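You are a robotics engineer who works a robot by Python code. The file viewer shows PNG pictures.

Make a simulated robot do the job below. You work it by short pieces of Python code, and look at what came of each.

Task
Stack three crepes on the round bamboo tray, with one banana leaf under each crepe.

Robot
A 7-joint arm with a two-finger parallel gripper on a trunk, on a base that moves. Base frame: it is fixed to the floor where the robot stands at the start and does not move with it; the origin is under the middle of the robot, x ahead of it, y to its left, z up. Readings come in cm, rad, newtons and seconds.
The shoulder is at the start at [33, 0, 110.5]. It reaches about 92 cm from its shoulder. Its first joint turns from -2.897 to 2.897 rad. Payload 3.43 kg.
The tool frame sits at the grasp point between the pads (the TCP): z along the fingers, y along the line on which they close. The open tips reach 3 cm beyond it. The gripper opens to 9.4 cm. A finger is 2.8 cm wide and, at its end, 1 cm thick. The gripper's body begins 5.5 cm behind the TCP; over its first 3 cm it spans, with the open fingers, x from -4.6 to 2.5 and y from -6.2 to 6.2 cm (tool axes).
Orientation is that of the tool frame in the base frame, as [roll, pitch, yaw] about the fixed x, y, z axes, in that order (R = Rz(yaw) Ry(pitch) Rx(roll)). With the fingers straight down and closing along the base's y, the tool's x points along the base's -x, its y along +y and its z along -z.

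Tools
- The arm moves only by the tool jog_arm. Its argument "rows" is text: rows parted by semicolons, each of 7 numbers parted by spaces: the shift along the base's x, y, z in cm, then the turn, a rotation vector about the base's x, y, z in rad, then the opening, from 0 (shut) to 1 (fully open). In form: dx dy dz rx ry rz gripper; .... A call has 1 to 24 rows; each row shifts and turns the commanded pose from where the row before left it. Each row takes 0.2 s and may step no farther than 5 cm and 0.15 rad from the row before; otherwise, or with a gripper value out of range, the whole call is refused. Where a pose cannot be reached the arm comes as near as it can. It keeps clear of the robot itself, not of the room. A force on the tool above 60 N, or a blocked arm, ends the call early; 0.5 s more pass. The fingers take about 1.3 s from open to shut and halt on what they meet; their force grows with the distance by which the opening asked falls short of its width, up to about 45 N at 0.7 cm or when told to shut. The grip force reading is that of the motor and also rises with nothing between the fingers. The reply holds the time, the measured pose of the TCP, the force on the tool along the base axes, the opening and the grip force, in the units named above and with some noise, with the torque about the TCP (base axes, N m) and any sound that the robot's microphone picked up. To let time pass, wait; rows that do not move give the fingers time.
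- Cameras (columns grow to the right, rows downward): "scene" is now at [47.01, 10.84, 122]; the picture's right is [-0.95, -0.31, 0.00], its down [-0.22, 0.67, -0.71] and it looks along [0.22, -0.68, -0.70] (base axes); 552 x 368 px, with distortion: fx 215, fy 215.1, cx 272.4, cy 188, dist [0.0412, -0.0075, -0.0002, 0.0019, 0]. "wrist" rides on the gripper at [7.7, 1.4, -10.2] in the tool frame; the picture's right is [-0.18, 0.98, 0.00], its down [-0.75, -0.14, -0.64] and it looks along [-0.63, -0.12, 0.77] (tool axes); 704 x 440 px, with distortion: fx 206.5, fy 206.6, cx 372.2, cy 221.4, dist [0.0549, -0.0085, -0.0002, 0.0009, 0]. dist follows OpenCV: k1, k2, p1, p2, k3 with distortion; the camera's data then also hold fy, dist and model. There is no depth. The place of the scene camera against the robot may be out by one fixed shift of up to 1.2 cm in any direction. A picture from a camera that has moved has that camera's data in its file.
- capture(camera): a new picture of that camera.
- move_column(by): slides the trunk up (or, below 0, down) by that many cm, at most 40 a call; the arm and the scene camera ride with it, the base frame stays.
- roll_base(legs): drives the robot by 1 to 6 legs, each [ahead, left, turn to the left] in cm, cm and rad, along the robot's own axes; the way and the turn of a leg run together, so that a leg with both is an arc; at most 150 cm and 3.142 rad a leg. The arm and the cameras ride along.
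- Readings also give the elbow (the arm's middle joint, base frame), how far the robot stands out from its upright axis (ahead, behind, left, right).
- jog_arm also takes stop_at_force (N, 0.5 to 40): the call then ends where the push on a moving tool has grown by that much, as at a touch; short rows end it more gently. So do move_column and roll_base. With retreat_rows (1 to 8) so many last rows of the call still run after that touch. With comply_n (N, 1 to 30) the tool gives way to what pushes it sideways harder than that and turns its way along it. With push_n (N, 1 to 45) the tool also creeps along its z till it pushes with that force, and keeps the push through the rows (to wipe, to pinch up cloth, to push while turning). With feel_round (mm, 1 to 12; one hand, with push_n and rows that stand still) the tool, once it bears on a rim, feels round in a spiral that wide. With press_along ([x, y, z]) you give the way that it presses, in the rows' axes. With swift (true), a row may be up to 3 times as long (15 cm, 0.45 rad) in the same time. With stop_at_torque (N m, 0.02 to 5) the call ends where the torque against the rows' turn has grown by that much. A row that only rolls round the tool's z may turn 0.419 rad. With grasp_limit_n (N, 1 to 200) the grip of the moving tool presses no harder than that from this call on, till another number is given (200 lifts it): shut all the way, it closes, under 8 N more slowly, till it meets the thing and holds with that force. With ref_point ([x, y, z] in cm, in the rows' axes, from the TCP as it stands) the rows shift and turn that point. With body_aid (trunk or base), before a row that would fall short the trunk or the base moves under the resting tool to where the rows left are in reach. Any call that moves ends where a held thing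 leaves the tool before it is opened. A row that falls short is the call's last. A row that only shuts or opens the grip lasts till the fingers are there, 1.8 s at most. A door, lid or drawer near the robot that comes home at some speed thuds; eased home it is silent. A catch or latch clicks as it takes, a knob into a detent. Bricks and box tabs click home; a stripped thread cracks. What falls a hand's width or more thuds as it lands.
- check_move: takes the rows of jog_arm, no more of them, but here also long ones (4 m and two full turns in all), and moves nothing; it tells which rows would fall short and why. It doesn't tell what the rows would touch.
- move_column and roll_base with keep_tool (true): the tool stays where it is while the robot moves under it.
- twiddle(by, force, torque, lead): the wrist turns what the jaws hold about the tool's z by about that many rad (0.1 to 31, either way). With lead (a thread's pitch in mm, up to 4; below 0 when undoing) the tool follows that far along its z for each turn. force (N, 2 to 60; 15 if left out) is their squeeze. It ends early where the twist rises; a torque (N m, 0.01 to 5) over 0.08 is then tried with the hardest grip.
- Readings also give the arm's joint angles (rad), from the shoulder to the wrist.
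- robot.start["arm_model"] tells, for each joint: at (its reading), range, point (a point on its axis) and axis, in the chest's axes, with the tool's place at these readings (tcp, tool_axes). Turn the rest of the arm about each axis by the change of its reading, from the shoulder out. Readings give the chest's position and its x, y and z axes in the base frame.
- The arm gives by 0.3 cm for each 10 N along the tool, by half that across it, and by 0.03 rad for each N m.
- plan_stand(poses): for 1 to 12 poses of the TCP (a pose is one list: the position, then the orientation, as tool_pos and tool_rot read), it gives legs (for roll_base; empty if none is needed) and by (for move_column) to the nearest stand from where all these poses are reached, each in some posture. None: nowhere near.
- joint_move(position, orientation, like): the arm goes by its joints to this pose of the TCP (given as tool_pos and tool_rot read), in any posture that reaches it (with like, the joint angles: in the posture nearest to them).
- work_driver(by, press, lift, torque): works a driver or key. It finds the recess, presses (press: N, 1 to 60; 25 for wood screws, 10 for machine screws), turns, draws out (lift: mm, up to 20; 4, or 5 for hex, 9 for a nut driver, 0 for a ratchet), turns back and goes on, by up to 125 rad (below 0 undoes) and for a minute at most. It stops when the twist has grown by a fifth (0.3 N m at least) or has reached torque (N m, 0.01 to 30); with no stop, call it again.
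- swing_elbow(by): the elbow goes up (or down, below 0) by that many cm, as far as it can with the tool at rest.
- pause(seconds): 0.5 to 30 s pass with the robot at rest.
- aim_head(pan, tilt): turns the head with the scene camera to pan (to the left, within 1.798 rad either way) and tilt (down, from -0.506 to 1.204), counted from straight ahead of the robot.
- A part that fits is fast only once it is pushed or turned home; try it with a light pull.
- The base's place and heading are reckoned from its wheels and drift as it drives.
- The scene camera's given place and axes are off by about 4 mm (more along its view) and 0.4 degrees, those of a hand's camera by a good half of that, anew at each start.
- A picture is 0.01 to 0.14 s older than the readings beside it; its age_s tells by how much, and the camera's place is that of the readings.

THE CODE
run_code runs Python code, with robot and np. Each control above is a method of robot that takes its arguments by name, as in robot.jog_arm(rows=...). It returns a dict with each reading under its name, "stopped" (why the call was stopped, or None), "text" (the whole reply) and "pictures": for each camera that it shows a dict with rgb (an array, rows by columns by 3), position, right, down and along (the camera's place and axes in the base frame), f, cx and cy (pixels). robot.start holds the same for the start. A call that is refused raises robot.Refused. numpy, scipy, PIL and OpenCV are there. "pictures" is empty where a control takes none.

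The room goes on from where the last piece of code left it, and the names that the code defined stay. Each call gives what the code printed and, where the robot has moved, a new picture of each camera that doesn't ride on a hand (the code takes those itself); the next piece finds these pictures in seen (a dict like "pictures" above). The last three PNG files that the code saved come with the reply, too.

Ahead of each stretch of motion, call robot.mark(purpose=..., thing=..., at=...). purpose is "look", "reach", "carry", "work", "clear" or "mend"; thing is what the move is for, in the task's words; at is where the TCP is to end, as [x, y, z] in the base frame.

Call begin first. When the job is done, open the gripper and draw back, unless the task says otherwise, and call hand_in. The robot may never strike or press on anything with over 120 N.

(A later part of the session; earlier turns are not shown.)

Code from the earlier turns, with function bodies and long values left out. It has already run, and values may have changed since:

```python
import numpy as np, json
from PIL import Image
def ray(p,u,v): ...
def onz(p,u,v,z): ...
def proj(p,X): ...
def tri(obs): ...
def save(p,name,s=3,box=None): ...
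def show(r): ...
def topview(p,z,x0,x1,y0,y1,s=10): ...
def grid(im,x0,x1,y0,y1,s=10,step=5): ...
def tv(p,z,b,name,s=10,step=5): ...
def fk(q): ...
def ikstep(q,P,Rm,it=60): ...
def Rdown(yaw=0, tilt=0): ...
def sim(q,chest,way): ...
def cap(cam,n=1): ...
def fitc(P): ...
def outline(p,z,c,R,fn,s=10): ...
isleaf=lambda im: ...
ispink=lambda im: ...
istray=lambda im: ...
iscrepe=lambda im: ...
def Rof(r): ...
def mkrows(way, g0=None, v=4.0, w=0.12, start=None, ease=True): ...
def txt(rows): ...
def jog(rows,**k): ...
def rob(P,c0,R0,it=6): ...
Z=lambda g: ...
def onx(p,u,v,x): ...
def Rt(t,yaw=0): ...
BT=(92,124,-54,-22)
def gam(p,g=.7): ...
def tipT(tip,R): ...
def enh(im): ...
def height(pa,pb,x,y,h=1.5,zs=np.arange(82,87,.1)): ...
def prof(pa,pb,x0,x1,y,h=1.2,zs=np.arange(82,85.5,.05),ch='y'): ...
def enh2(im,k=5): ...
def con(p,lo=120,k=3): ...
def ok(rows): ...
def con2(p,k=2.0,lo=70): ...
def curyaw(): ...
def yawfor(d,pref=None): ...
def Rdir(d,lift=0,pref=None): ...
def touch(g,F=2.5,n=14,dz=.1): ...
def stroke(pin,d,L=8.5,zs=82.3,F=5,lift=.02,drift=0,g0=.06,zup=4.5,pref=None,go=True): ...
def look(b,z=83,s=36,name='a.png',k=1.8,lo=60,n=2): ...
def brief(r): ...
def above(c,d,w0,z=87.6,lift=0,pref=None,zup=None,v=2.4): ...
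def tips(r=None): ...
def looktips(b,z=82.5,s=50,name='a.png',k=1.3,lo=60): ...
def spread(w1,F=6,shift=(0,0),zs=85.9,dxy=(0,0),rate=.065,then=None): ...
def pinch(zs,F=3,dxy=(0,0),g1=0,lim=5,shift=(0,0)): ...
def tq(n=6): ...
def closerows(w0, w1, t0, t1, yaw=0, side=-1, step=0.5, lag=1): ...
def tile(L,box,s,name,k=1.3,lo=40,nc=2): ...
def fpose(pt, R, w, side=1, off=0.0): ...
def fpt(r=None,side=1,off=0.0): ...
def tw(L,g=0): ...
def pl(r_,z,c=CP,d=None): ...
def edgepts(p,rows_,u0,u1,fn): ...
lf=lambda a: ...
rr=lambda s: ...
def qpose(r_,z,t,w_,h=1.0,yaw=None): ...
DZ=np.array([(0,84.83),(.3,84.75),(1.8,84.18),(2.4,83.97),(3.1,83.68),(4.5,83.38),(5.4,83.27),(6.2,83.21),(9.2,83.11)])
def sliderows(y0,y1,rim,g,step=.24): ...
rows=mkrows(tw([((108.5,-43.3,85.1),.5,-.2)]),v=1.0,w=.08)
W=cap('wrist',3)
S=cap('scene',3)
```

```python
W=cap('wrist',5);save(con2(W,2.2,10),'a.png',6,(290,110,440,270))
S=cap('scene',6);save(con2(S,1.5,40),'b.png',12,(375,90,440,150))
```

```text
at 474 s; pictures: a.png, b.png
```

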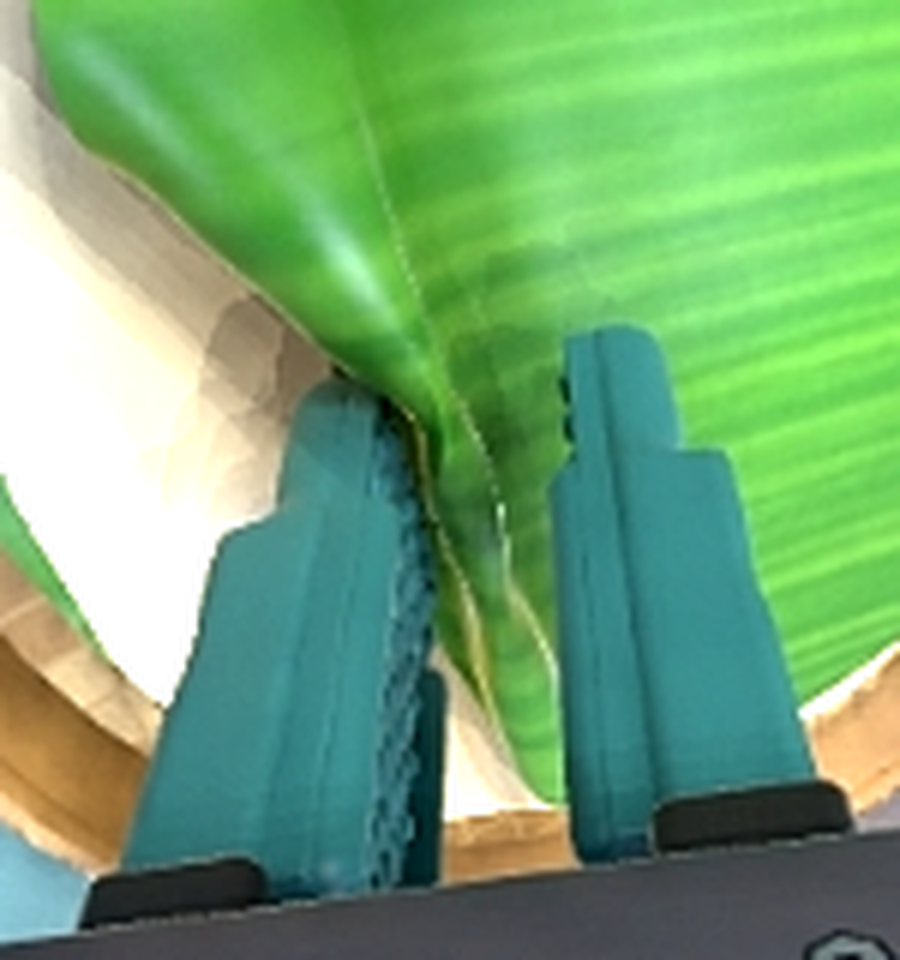

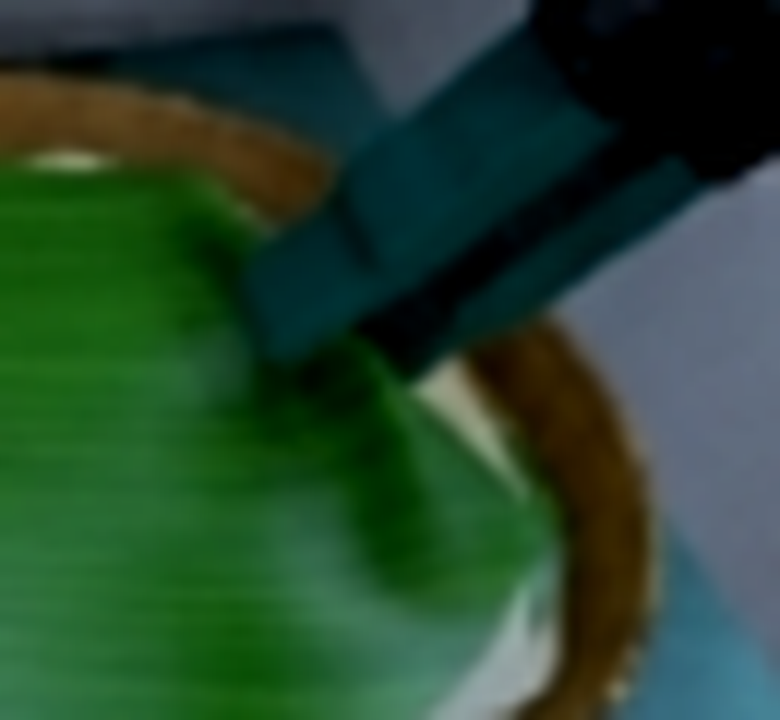

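```python
rows=mkrows([(tipT((108.0,-45.6,86.6),Rt(.45,-.2)),Rt(.45,-.2),.2),(tipT((108.0,-45.8,88.6),Rt(.3,-.2)),Rt(.3,-.2),.2)],v=1.0,w=.08)
if ok(rows): r=jog(rows)
W=cap('wrist',5);save(con2(W,1.6,10),'a.png',4,(260,40,500,280))
S=cap('scene',6);save(con2(S,1.5,40),'b.png',8,(325,80,440,175))
Image.fromarray(grid(topview(con2(W,1.5,10),84.3,96,122,-52,-26,36),96,122,-52,-26,36,1)).save('c.png')
```

```text
t 475.8 [107.7, -46.61, 91.43] [2.836, -0.001, 2.937] F [0.3, -0.2, 1.1] T [0.04, -0.03] op 1.88 gf 0.0 elb z 115.53
at 476 s; pictures: scene, a.png, b.png, c.png
```

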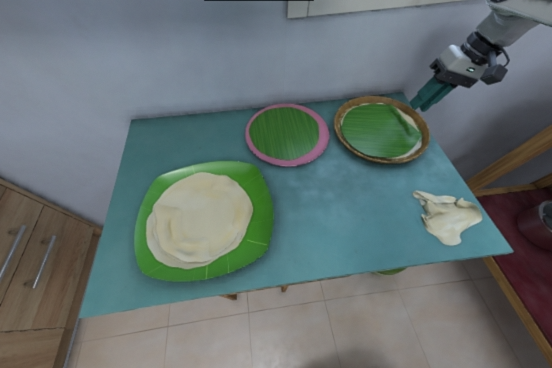

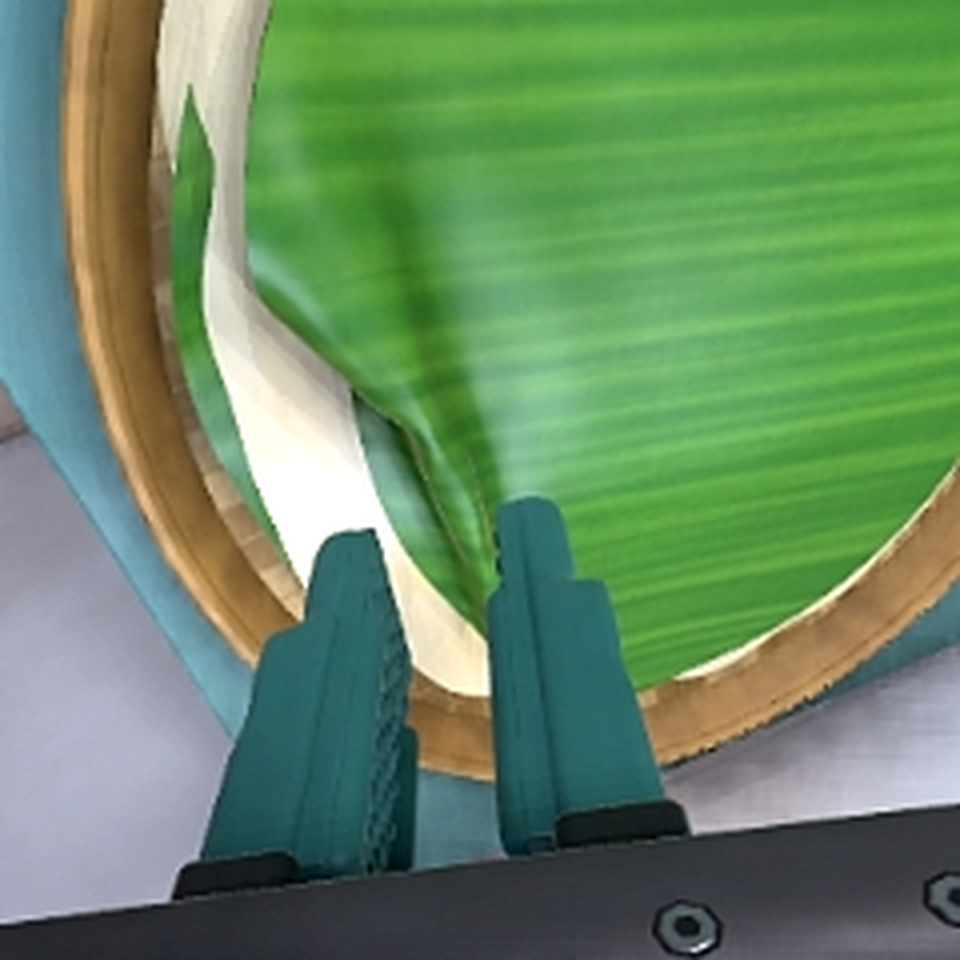

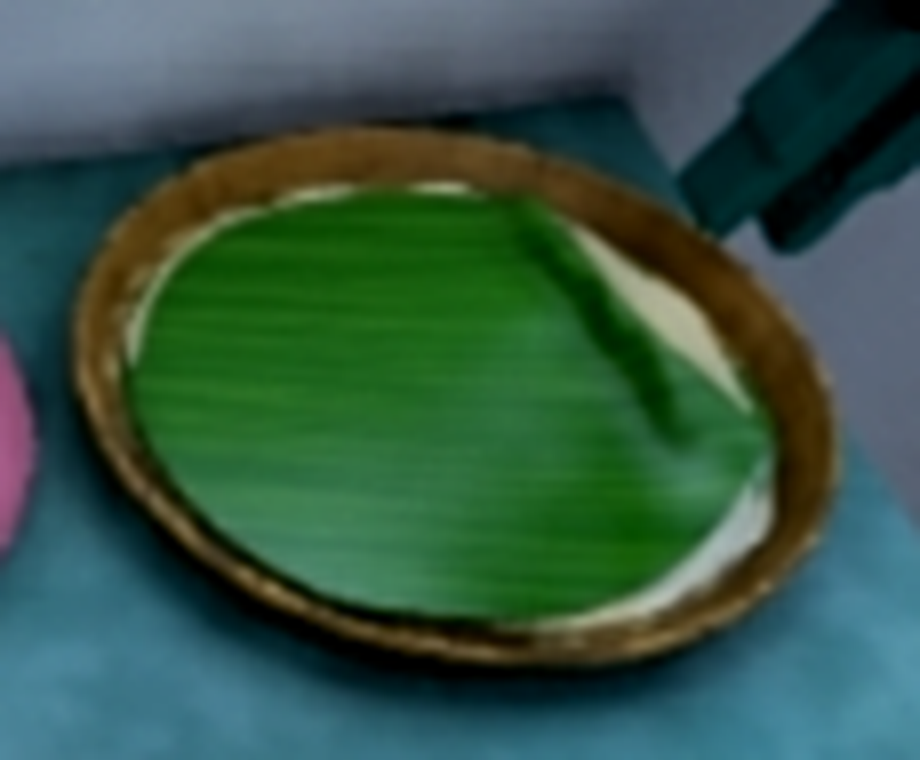

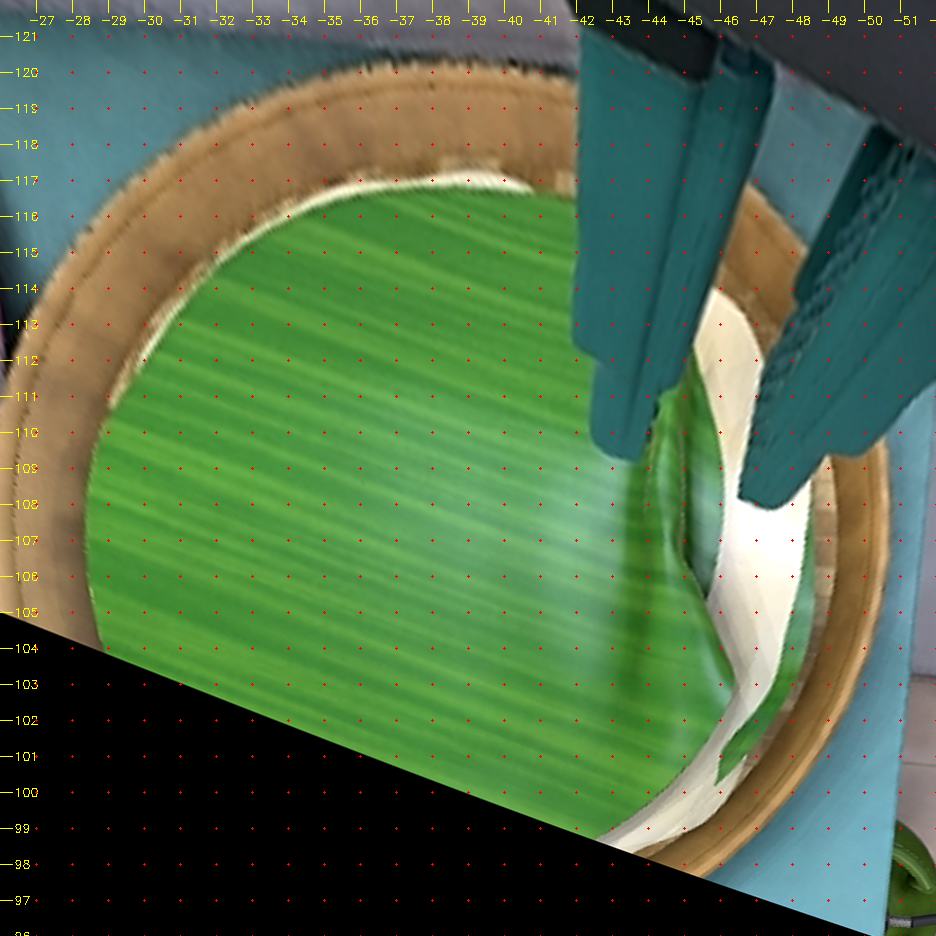

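```python
robot.mark(purpose="mend",thing="banana leaf",at=[108.4,-44,86.6])
w=3.2;R=Rt(0.04,0.03)
rows=mkrows([(fpose((108.3,-45.9,86.6),R,w,-1),R,w/9.4),(fpose((108.3,-45.5,84.9),R,w,-1),R,w/9.4)],v=1.0,w=.08)
if ok(rows): r=jog(rows)
W=cap('wrist',5);save(con2(W,1.8,10),'a.png',5,(270,90,470,280))
print(fpt(side=1),fpt(side=-1))
W=looktips((100,116,-51,-38),84.2,60,'b.png',1.6,10)
```

```text
t 477.9 [108.35, -44.23, 88.13] [3.106, -0.006, -3.109] F [1.2, -0.1, 0.1] T [0.03, -0.01] op 3.22 gf 0.0 elb z 116.02 
[108.28 -42.52  85.19] [108.38 -45.73  85.07]
at 478 s; pictures: scene, a.png, b.png
```

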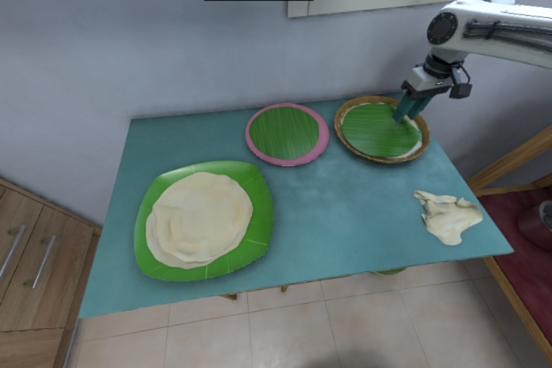

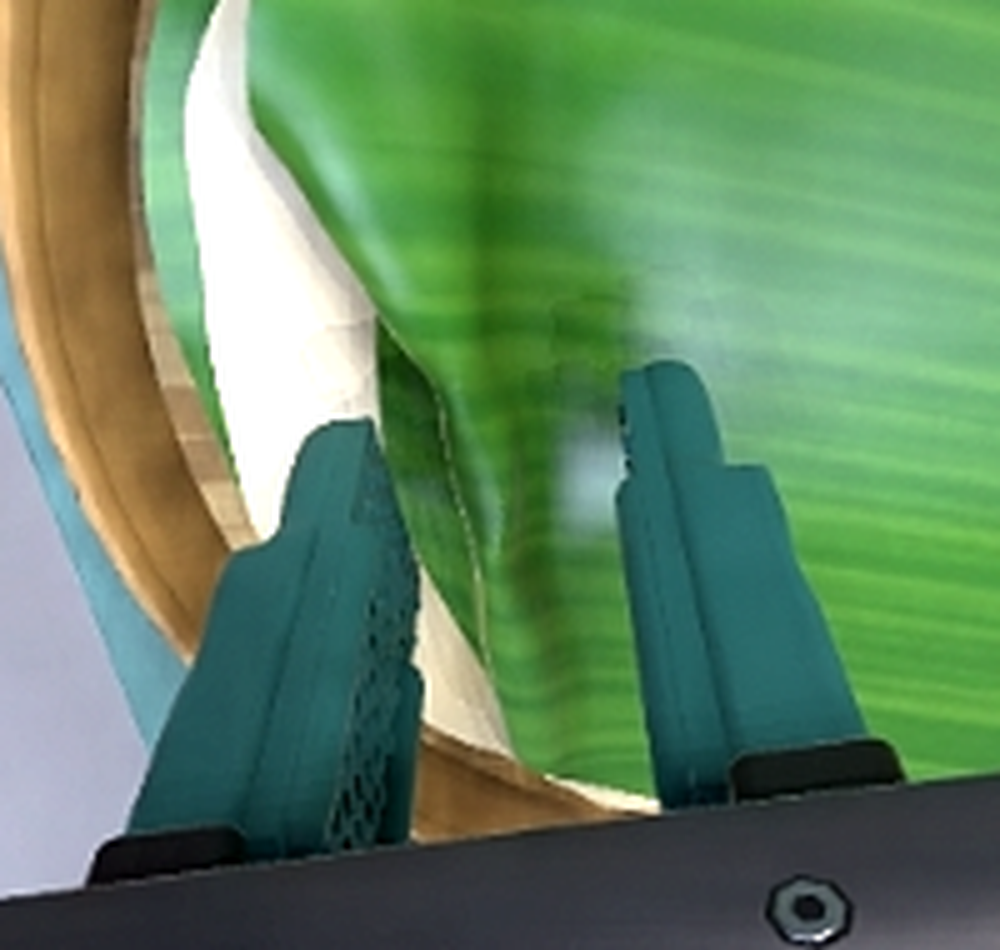

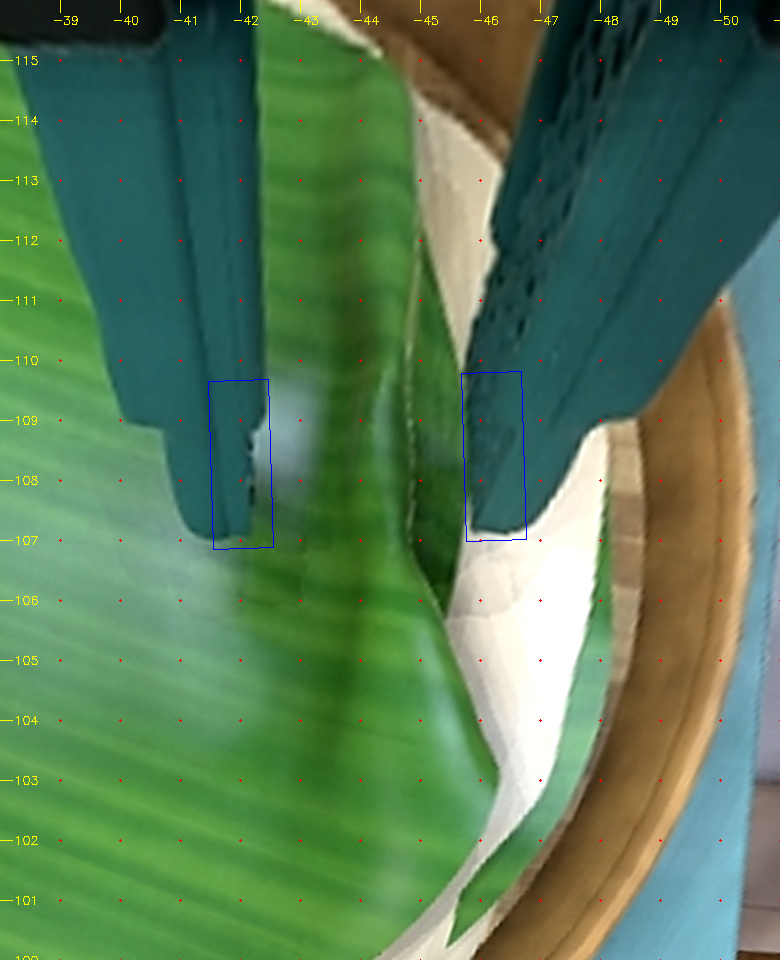

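```python
g=3.2/9.4
jog([np.r_[0,.5,-.1,0,0,0,g],np.r_[0,.5,-.3,0,0,0,g],np.r_[0,0,-.3,0,0,0,g]])
touch(g,F=1.8)
print(fpt(side=1),fpt(side=-1))
W=cap('wrist',5);save(con2(W,1.8,10),'a.png',5,(270,90,470,280))
```

```text
t 478.9 [108.44, -43.06, 87.33] [3.106, -0.006, -3.109] F [-0.1, 0.5, -0.2] T [0.0, -0.02] op 3.22 gf 0.0 elb z 115.15 
t 482.1 [108.49, -43.09, 86.21] [3.106, -0.006, -3.109] F [-0.3, -0.3, 1.6] T [0.0, 0.03] op 3.22 gf 0.1 elb z 114.45 STOP stopped in row 13: the force on the tool changed b
[108.42 -41.38  83.27] [108.52 -44.59  83.15]
at 482 s; pictures: scene, a.png
```

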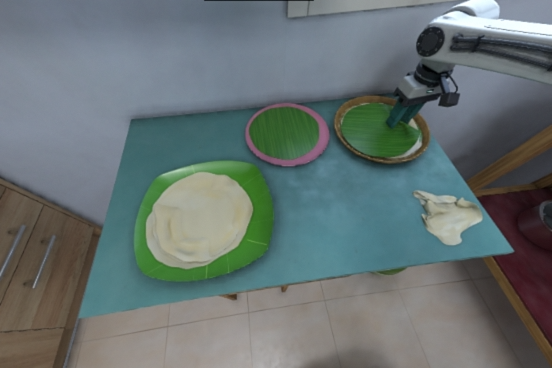

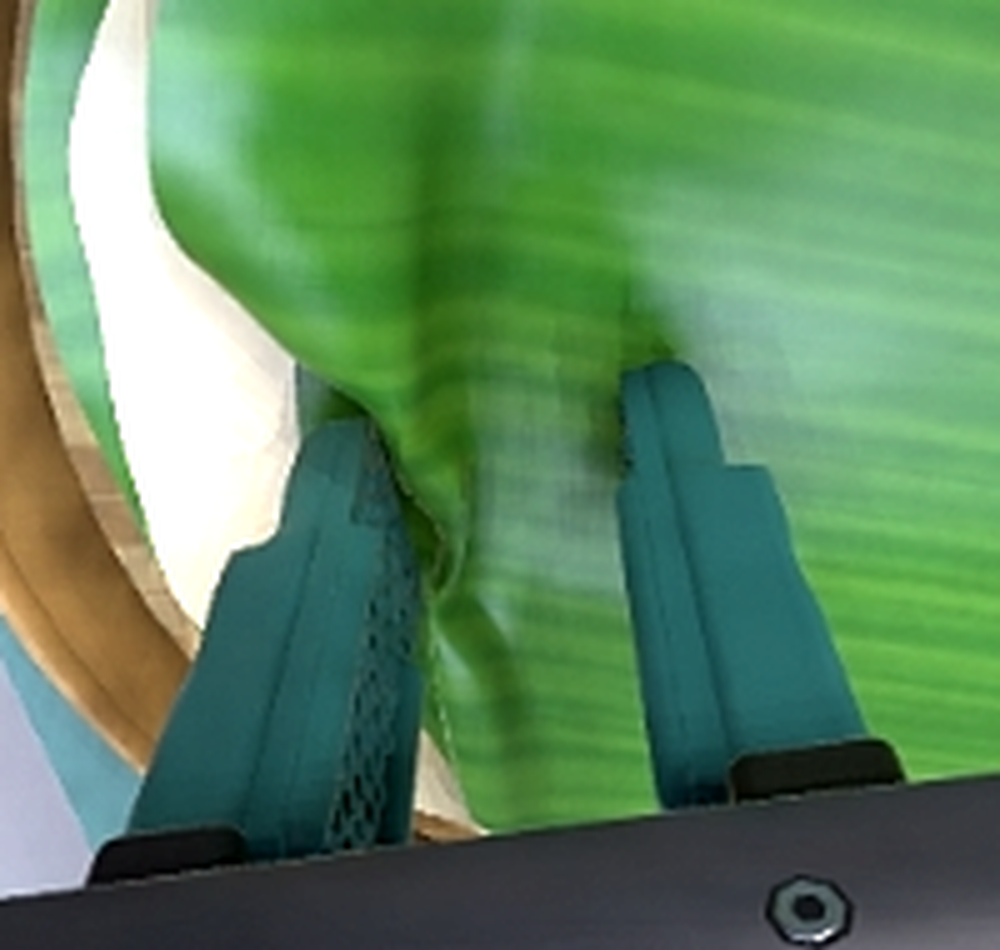

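```python
rows=[Z(3.2/9.4)]+[np.r_[0,-.27*(i>0),0,0,0,0,min(3.2+.54*(i+1),4.8)/9.4] for i in range(4)]
r=jog(rows,push_n=2.2)
print(fpt(side=1),fpt(side=-1))
W=cap('wrist',5);save(con2(W,1.8,10),'a.png',4,(230,50,490,280))
S=cap('scene',6);save(con2(S,1.5,40),'b.png',8,(325,80,440,175))
```

```text
t 483.8 [108.49, -43.83, 86.2] [3.108, -0.005, -3.111] F [-0.5, 0.6, 1.1] T [-0.01, 0.02] op 4.75 gf 0.0 elb z 114.24 
[108.4  -41.36  83.28] [108.54 -46.1   83.12]
at 484 s; pictures: scene, a.png, b.png
```

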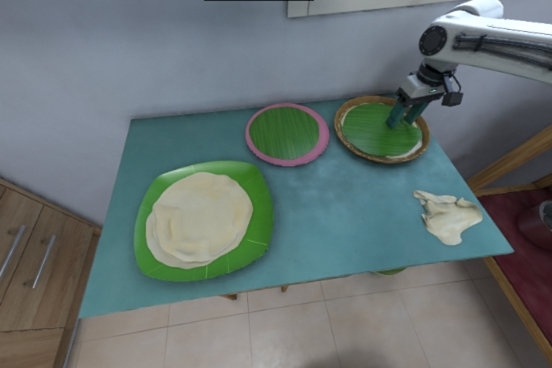

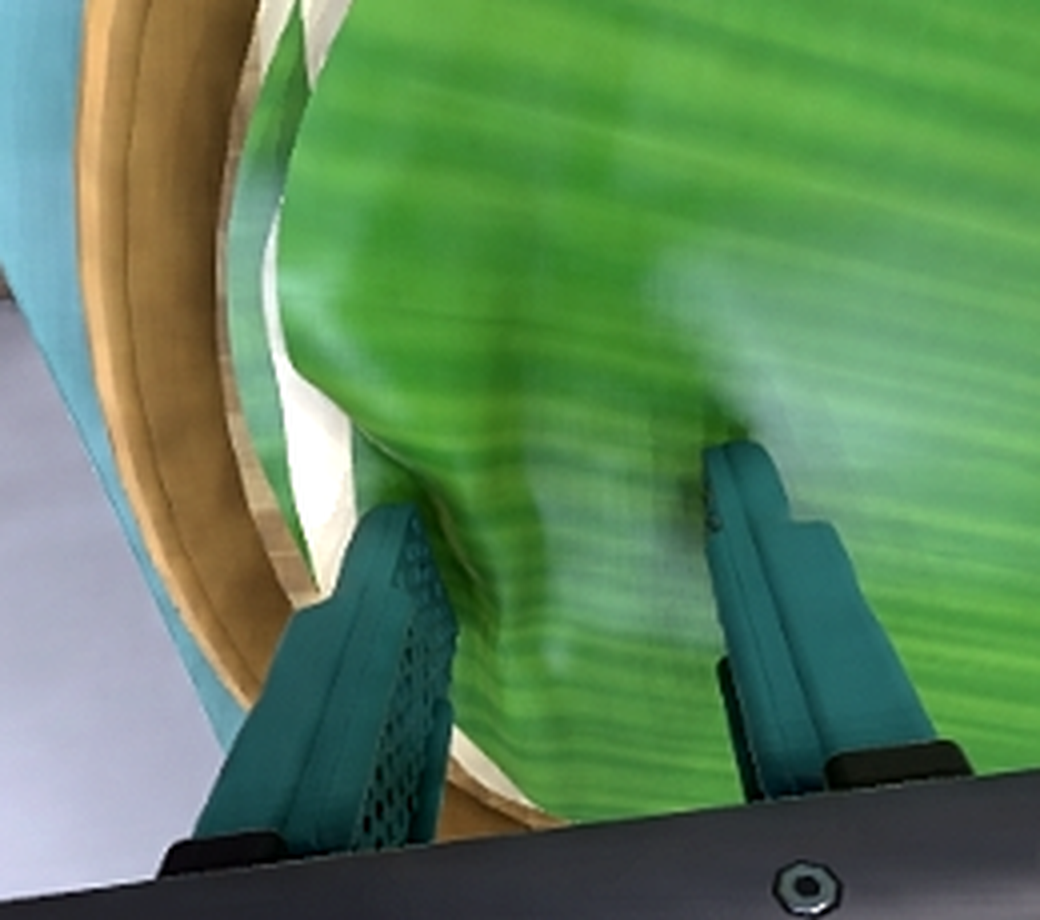

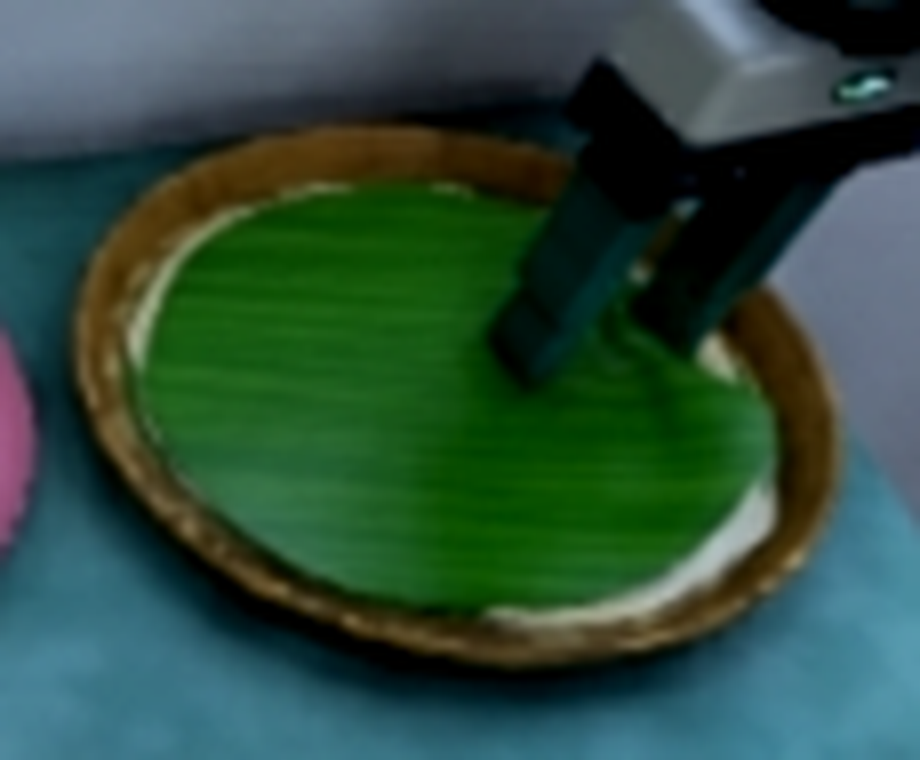

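```python
rows=[np.r_[0,0,0,-.035,0,0,4.8/9.4],Z(4.8/9.4)]+[np.r_[0,-.15*(i>0),0,0,0,0,min(4.8+.5*(i+1),6.3)/9.4] for i in range(4)]
r=jog(rows,push_n=2.8)
print(fpt(side=1),fpt(side=-1))
W=cap('wrist',5);save(con2(W,1.8,10),'a.png',4,(230,50,490,280))
S=cap('scene',6);save(con2(S,1.5,40),'b.png',8,(325,80,440,175))
```

```text
t 485.5 [108.41, -44.25, 86.02] [3.134, -0.006, -3.107] F [0.1, 1.1, 2.2] T [0.02, 0.02] op 6.3 gf 0.6 elb z 114.24 
[108.28 -41.08  83.04] [108.5  -47.38  83.  ]
at 485 s; pictures: scene, a.png, b.png
```

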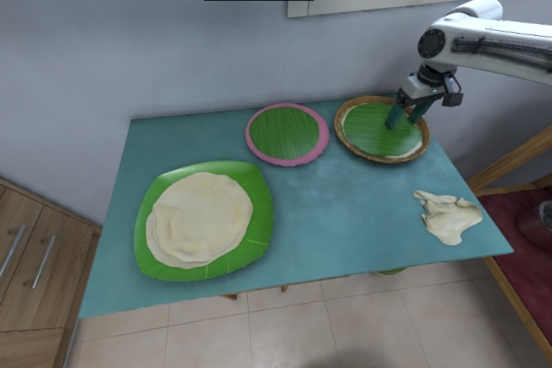

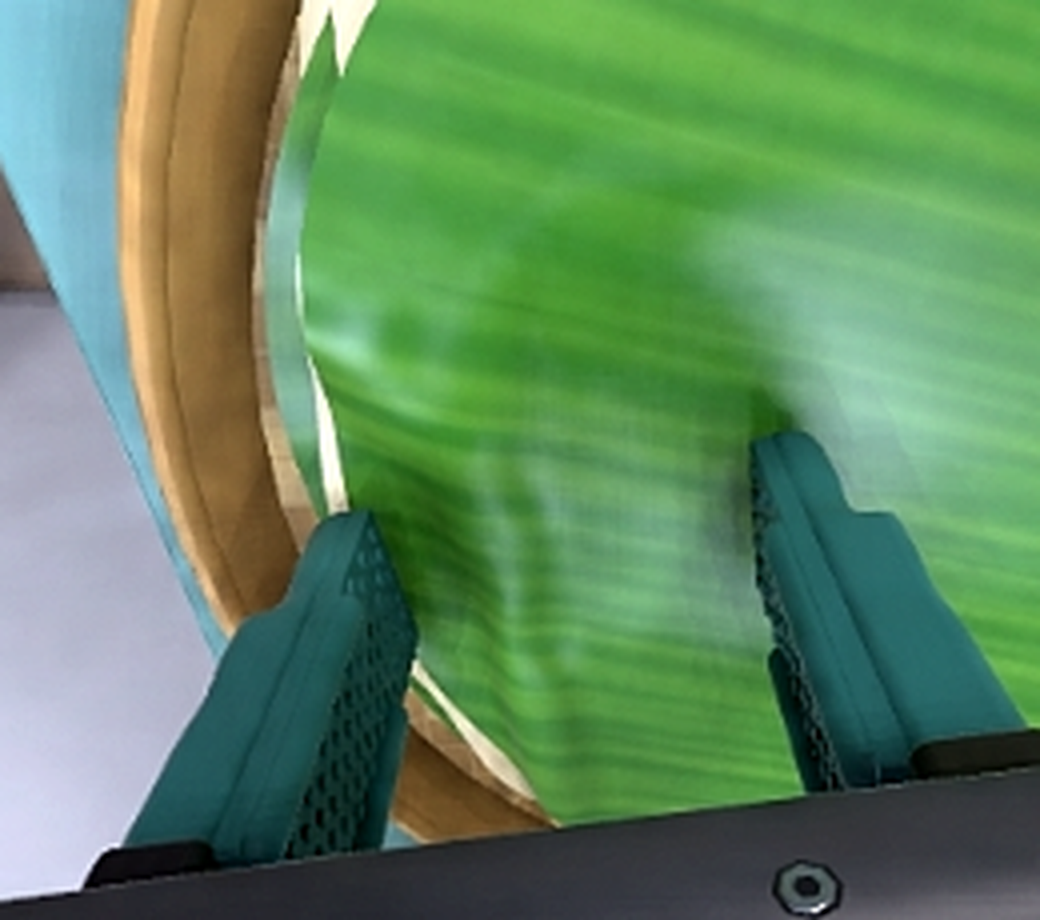

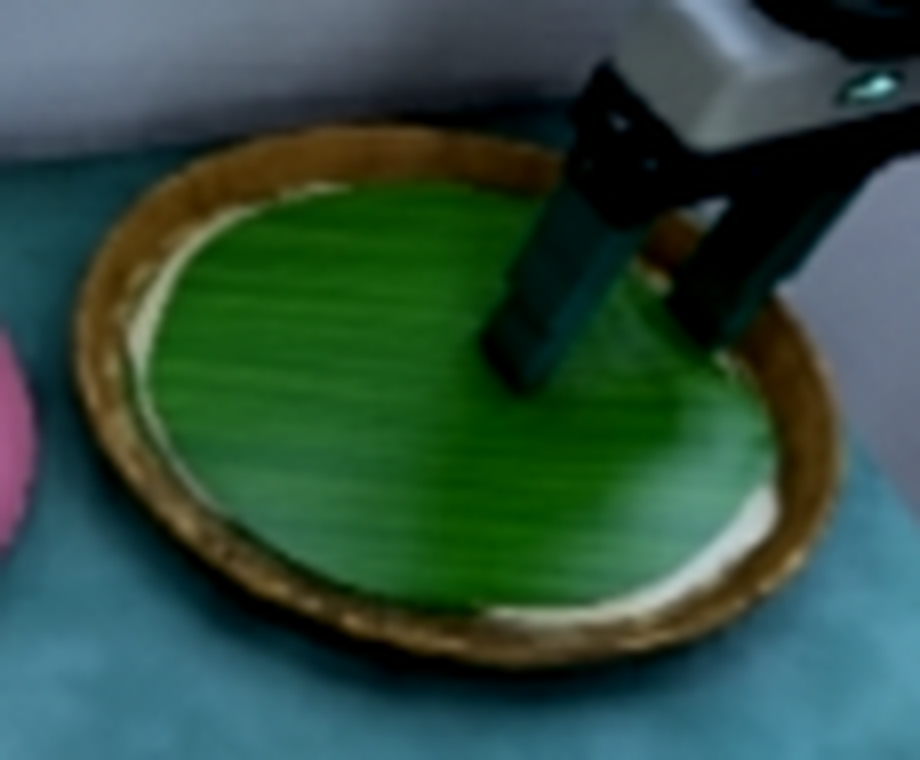

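```python
rows=[np.r_[0,0,0,-.01,0,0,6.7/9.4],np.r_[0,.15,0,0,0,0,7.05/9.4],np.r_[0,.1,0,0,0,0,7.05/9.4]]
r=jog(rows,push_n=2.8)
robot.mark(purpose="clear",thing="banana leaf",at=[108,-38,94])
R=Rt(0,0)
rows=mkrows([((108.4,-44.0,88.5),None,None),((108.6,-40,94),R,None)],v=2,w=.1)
if ok(rows): r=jog(rows)
W=cap('wrist',5);save(con2(W,1.6,10),'a.png',2.2,(160,0,620,300))
S=cap('scene',6);save(con2(S,1.5,40),'b.png',8,(325,80,440,175))
Image.fromarray(grid(topview(con2(W,1.5,10),83.6,*BT,28),*BT,28,2)).save('c.png')
```

```text
t 486.6 [108.42, -44.08, 86.09] [-3.136, 0.0, -3.109] F [0.7, -2.5, 3.9] T [0.13, 0.03] op 7.02 gf 0.1 elb z 114.57 
t 488.2 [108.46, -40.04, 94.19] [-3.141, -0.003, 3.137] F [0.3, 0.6, 0.2] T [0.0, 0.0] op 7.03 gf 0.0 elb z 118.82
at 488 s; pictures: scene, a.png, b.png, c.png
```

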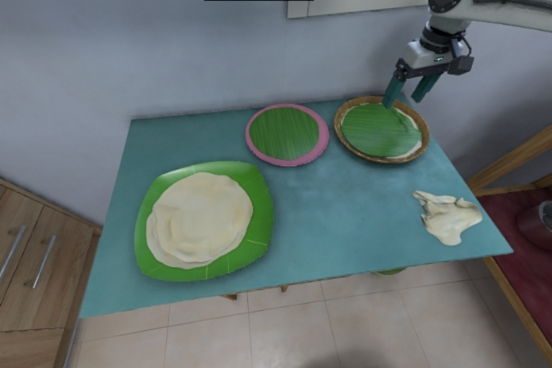

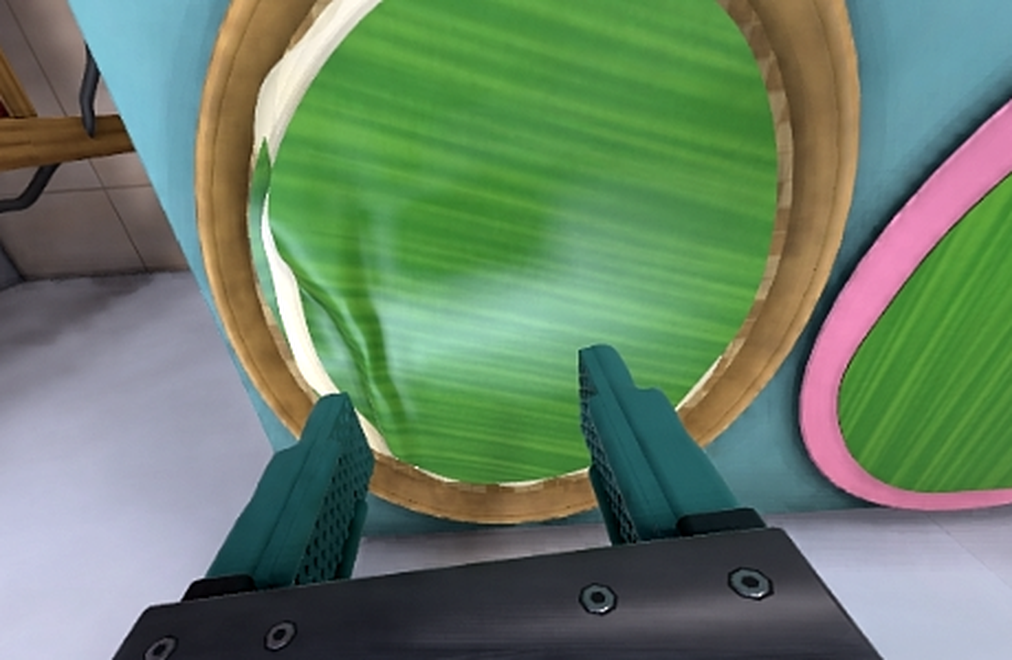

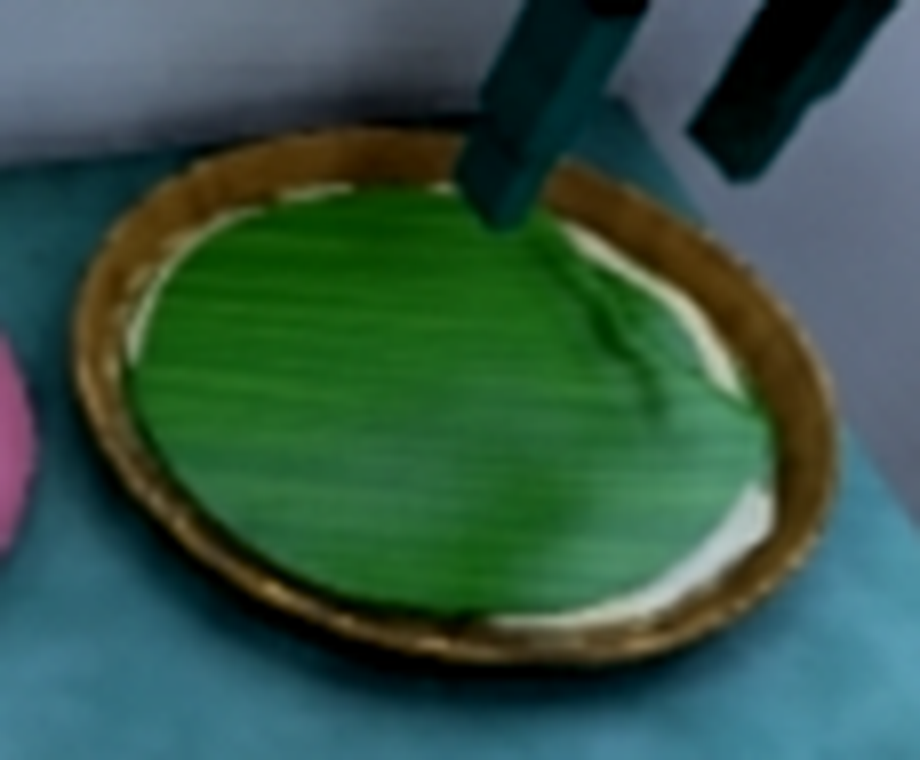

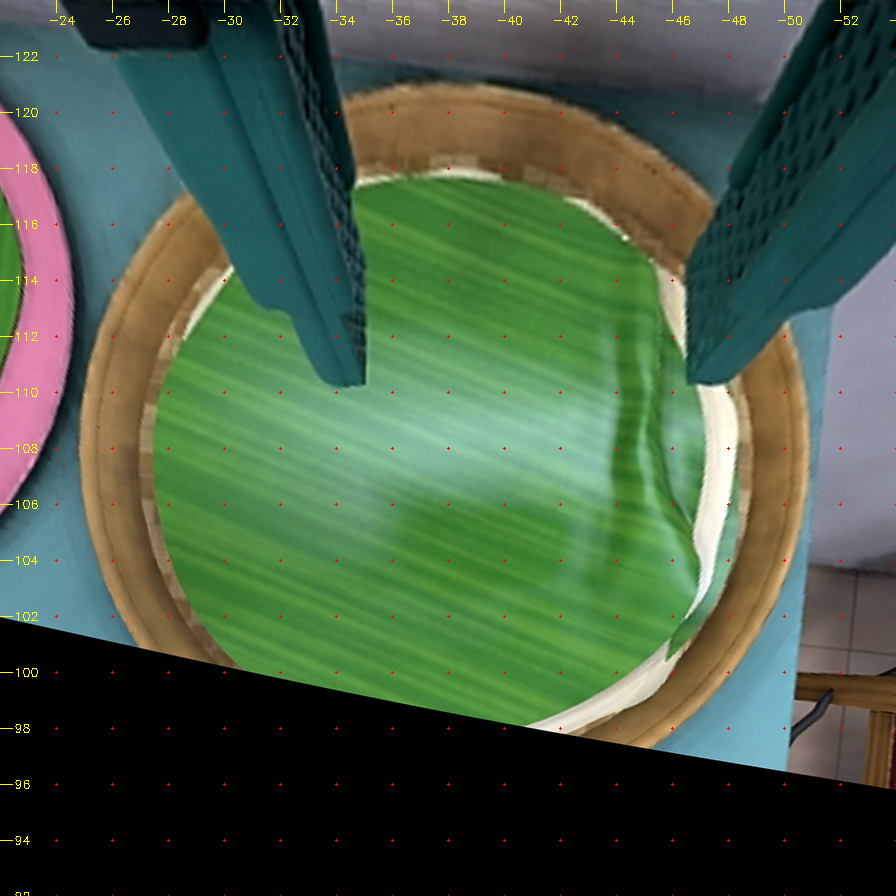

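```python
S=cap('scene',6);S0=robot.start['pictures']['scene']
B=(76,114,-8,36)
a=grid(topview(S0,83.3,*B,14),*B,14,2);b=grid(topview(S,83.3,*B,14),*B,14,2)
Image.fromarray(np.hstack([a,b])).save('a.png')
a=grid(topview(S0,84.6,*B,14),*B,14,2);b=grid(topview(S,84.6,*B,14),*B,14,2)
Image.fromarray(np.hstack([a,b])).save('b.png')
print(S0['position'],S['position']);print(DZ)
```

```text
[ 47.01  10.84 122.  ] [ 71.81   2.67 129.07]
[[ 0.   84.83]
 [ 0.3  84.75]
 [ 1.8  84.18]
 [ 2.4  83.97]
 [ 3.1  83.68]
 [ 4.5  83.38]
 [ 5.4  83.27]
 [ 6.2  83.21]
 [ 9.2  83.11]]
at 488 s; pictures: a.png, b.png
```

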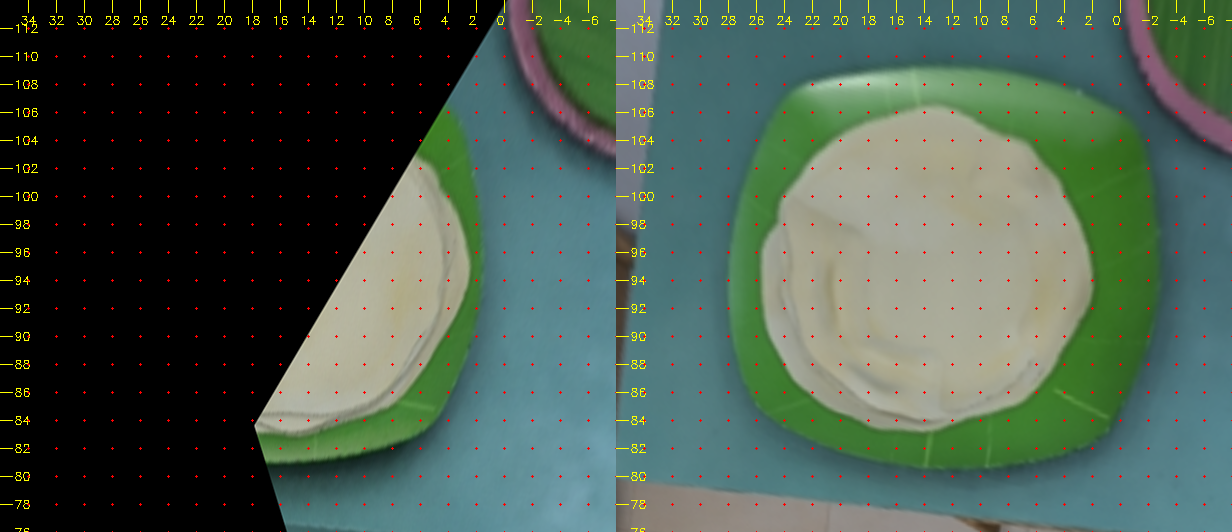

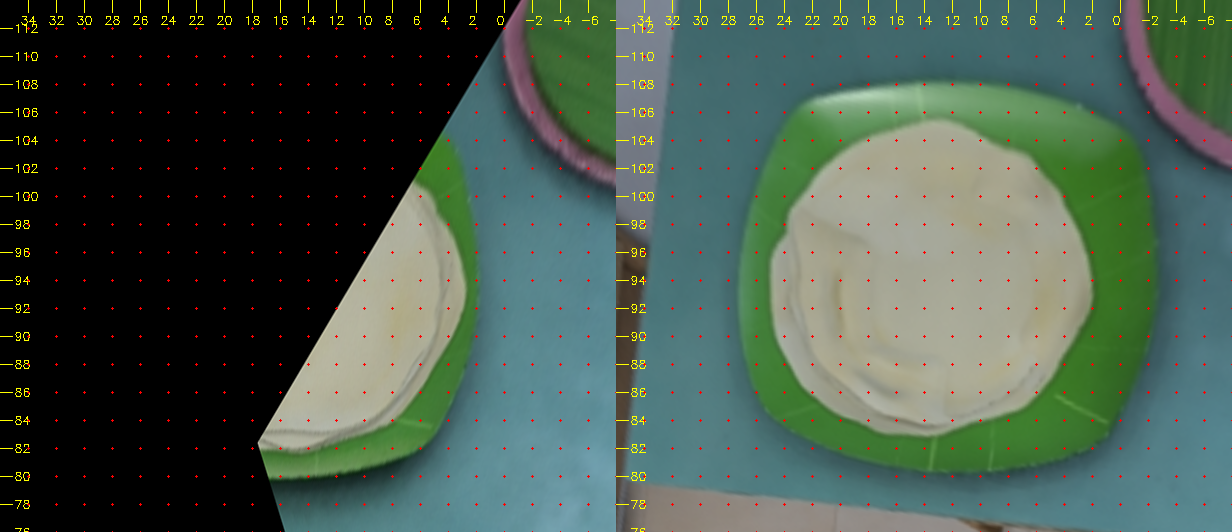

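```python
robot.mark(purpose="mend",thing="green plate with the crepes",at=[94.4,-1.2,86.8])
w=7.5;g=w/9.4;R=Rt(-.03)
rows=mkrows([((101,-23,94),R,g),((94.6,-10.2,90),R,g),((94.4,-8.3,86.9),R,g)],v=3.6,w=.12)
if ok(rows): r=jog(rows)
W=looktips((84,106,-14,14),84.6,32,'a.png',1.4,10)
print(fpt(side=1),fpt(side=-1))
```

```text
t 491.5 [94.54, -8.19, 86.72] [-3.112, -0.003, -3.14] F [-0.4, -0.1, 0.0] T [0.0, -0.01] op 7.43 gf 0.0 elb z 113.52 
[94.52 -4.57 83.61] [ 94.54 -11.99  83.83]
at 492 s; pictures: scene, a.png
```

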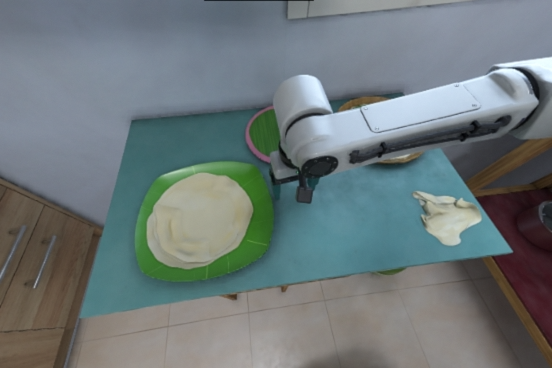

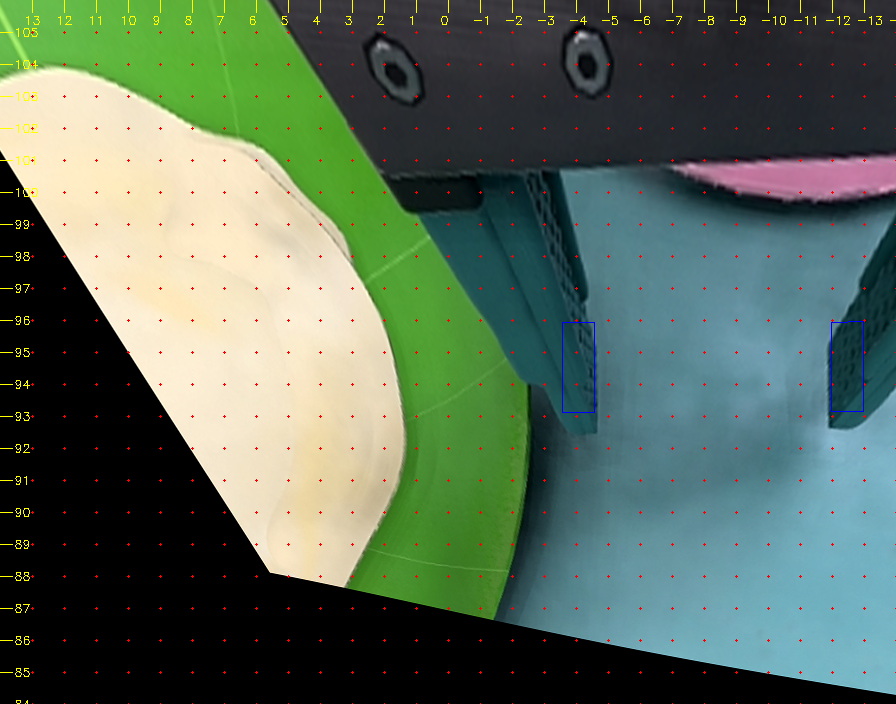

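```python
rows=[np.r_[0,d,0,0,0,0,g] for d in (.5,.5,.7,.9,.9,.9,.9,.8,.5,.3)]
r=jog(rows)
robot.mark(purpose="reach",thing="crepe",at=[94.3,9.2,87])
R=Rt(-.24)
rows=mkrows([(fpose((94.5,1.9,85.6),Rt(-.05),w),Rt(-.05),g),(fpose((94.3,6.5,87.8),Rt(-.17),w),Rt(-.17),g),(fpose((94.2,11.3,86.5),R,w),R,g)],v=2.2,w=.1)
if ok(rows): r=jog(rows)
W=cap('wrist',5);Image.fromarray(grid(topview(con2(W,2.6,140),83.2,84,108,-2,26,36),84,108,-2,26,36,1)).save('a.png')
S=cap('scene',6);Image.fromarray(grid(topview(S,84.6,*B,14),*B,14,2)).save('b.png')
print(fpt(side=1),fpt(side=-1))
```

```text
t 493.9 [94.62, -1.27, 86.56] [-3.112, -0.003, -3.14] F [0.2, 0.0, -0.1] T [-0.05, -0.05] op 7.42 gf 0.1 elb z 112.86 
t 495.8 [94.1, 8.14, 90.42] [-2.897, 0.002, -3.14] F [0.7, -0.5, 0.0] T [-0.01, -0.02] op 7.43 gf 0.0 elb z 116.14 
[94.1  11.02 86.61] [94.11  3.81 88.41]
at 496 s; pictures: scene, a.png, b.png
```

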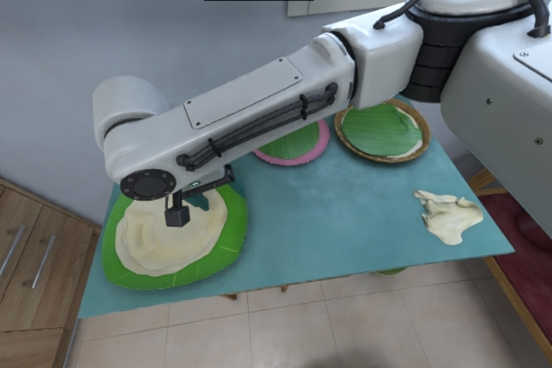

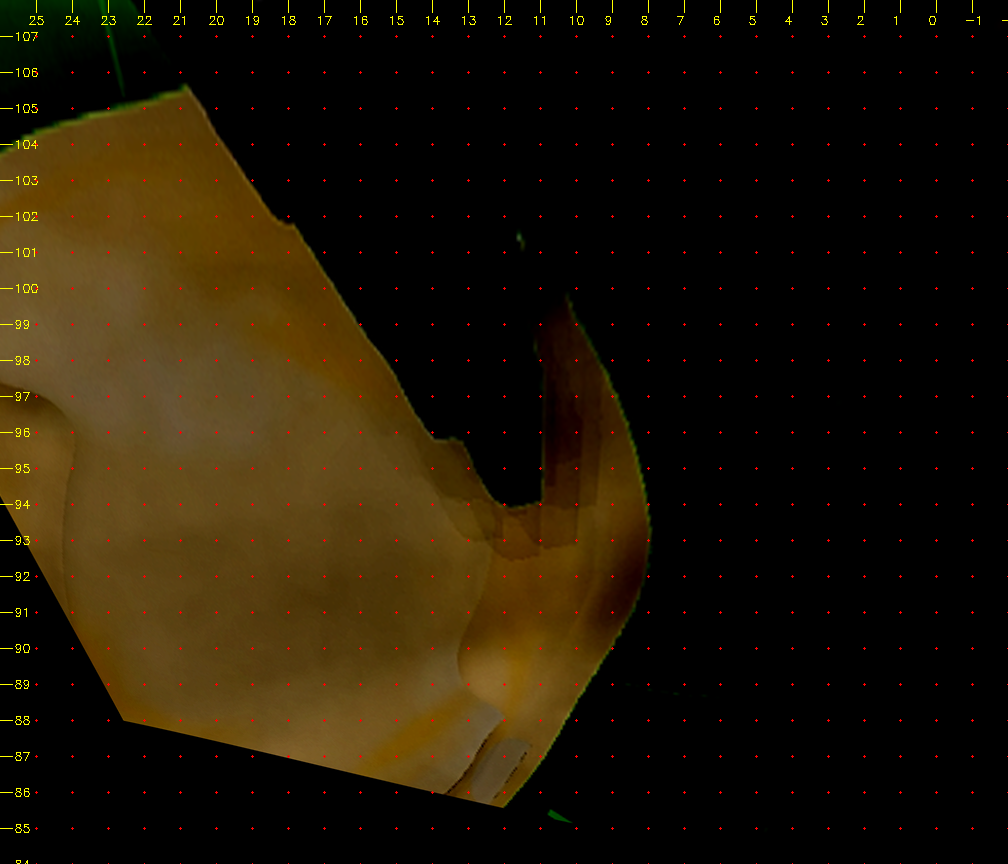

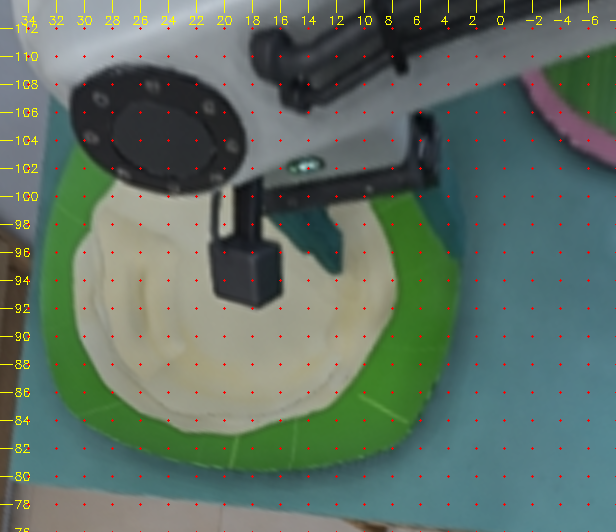

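```python
W=cap('wrist',8)
Image.fromarray(grid(topview(con2(W,2.6,100),83.2,84,104,0,20,48),84,104,0,20,48,1)).save('a.png')
Image.fromarray(grid(topview(con2(W,1.6,10),84.6,84,104,-2,14,48),84,104,-2,14,48,1)).save('b.png')
print(W['position'])
```

```text
[86.36 12.06 99.88]
at 496 s; pictures: a.png, b.png
```

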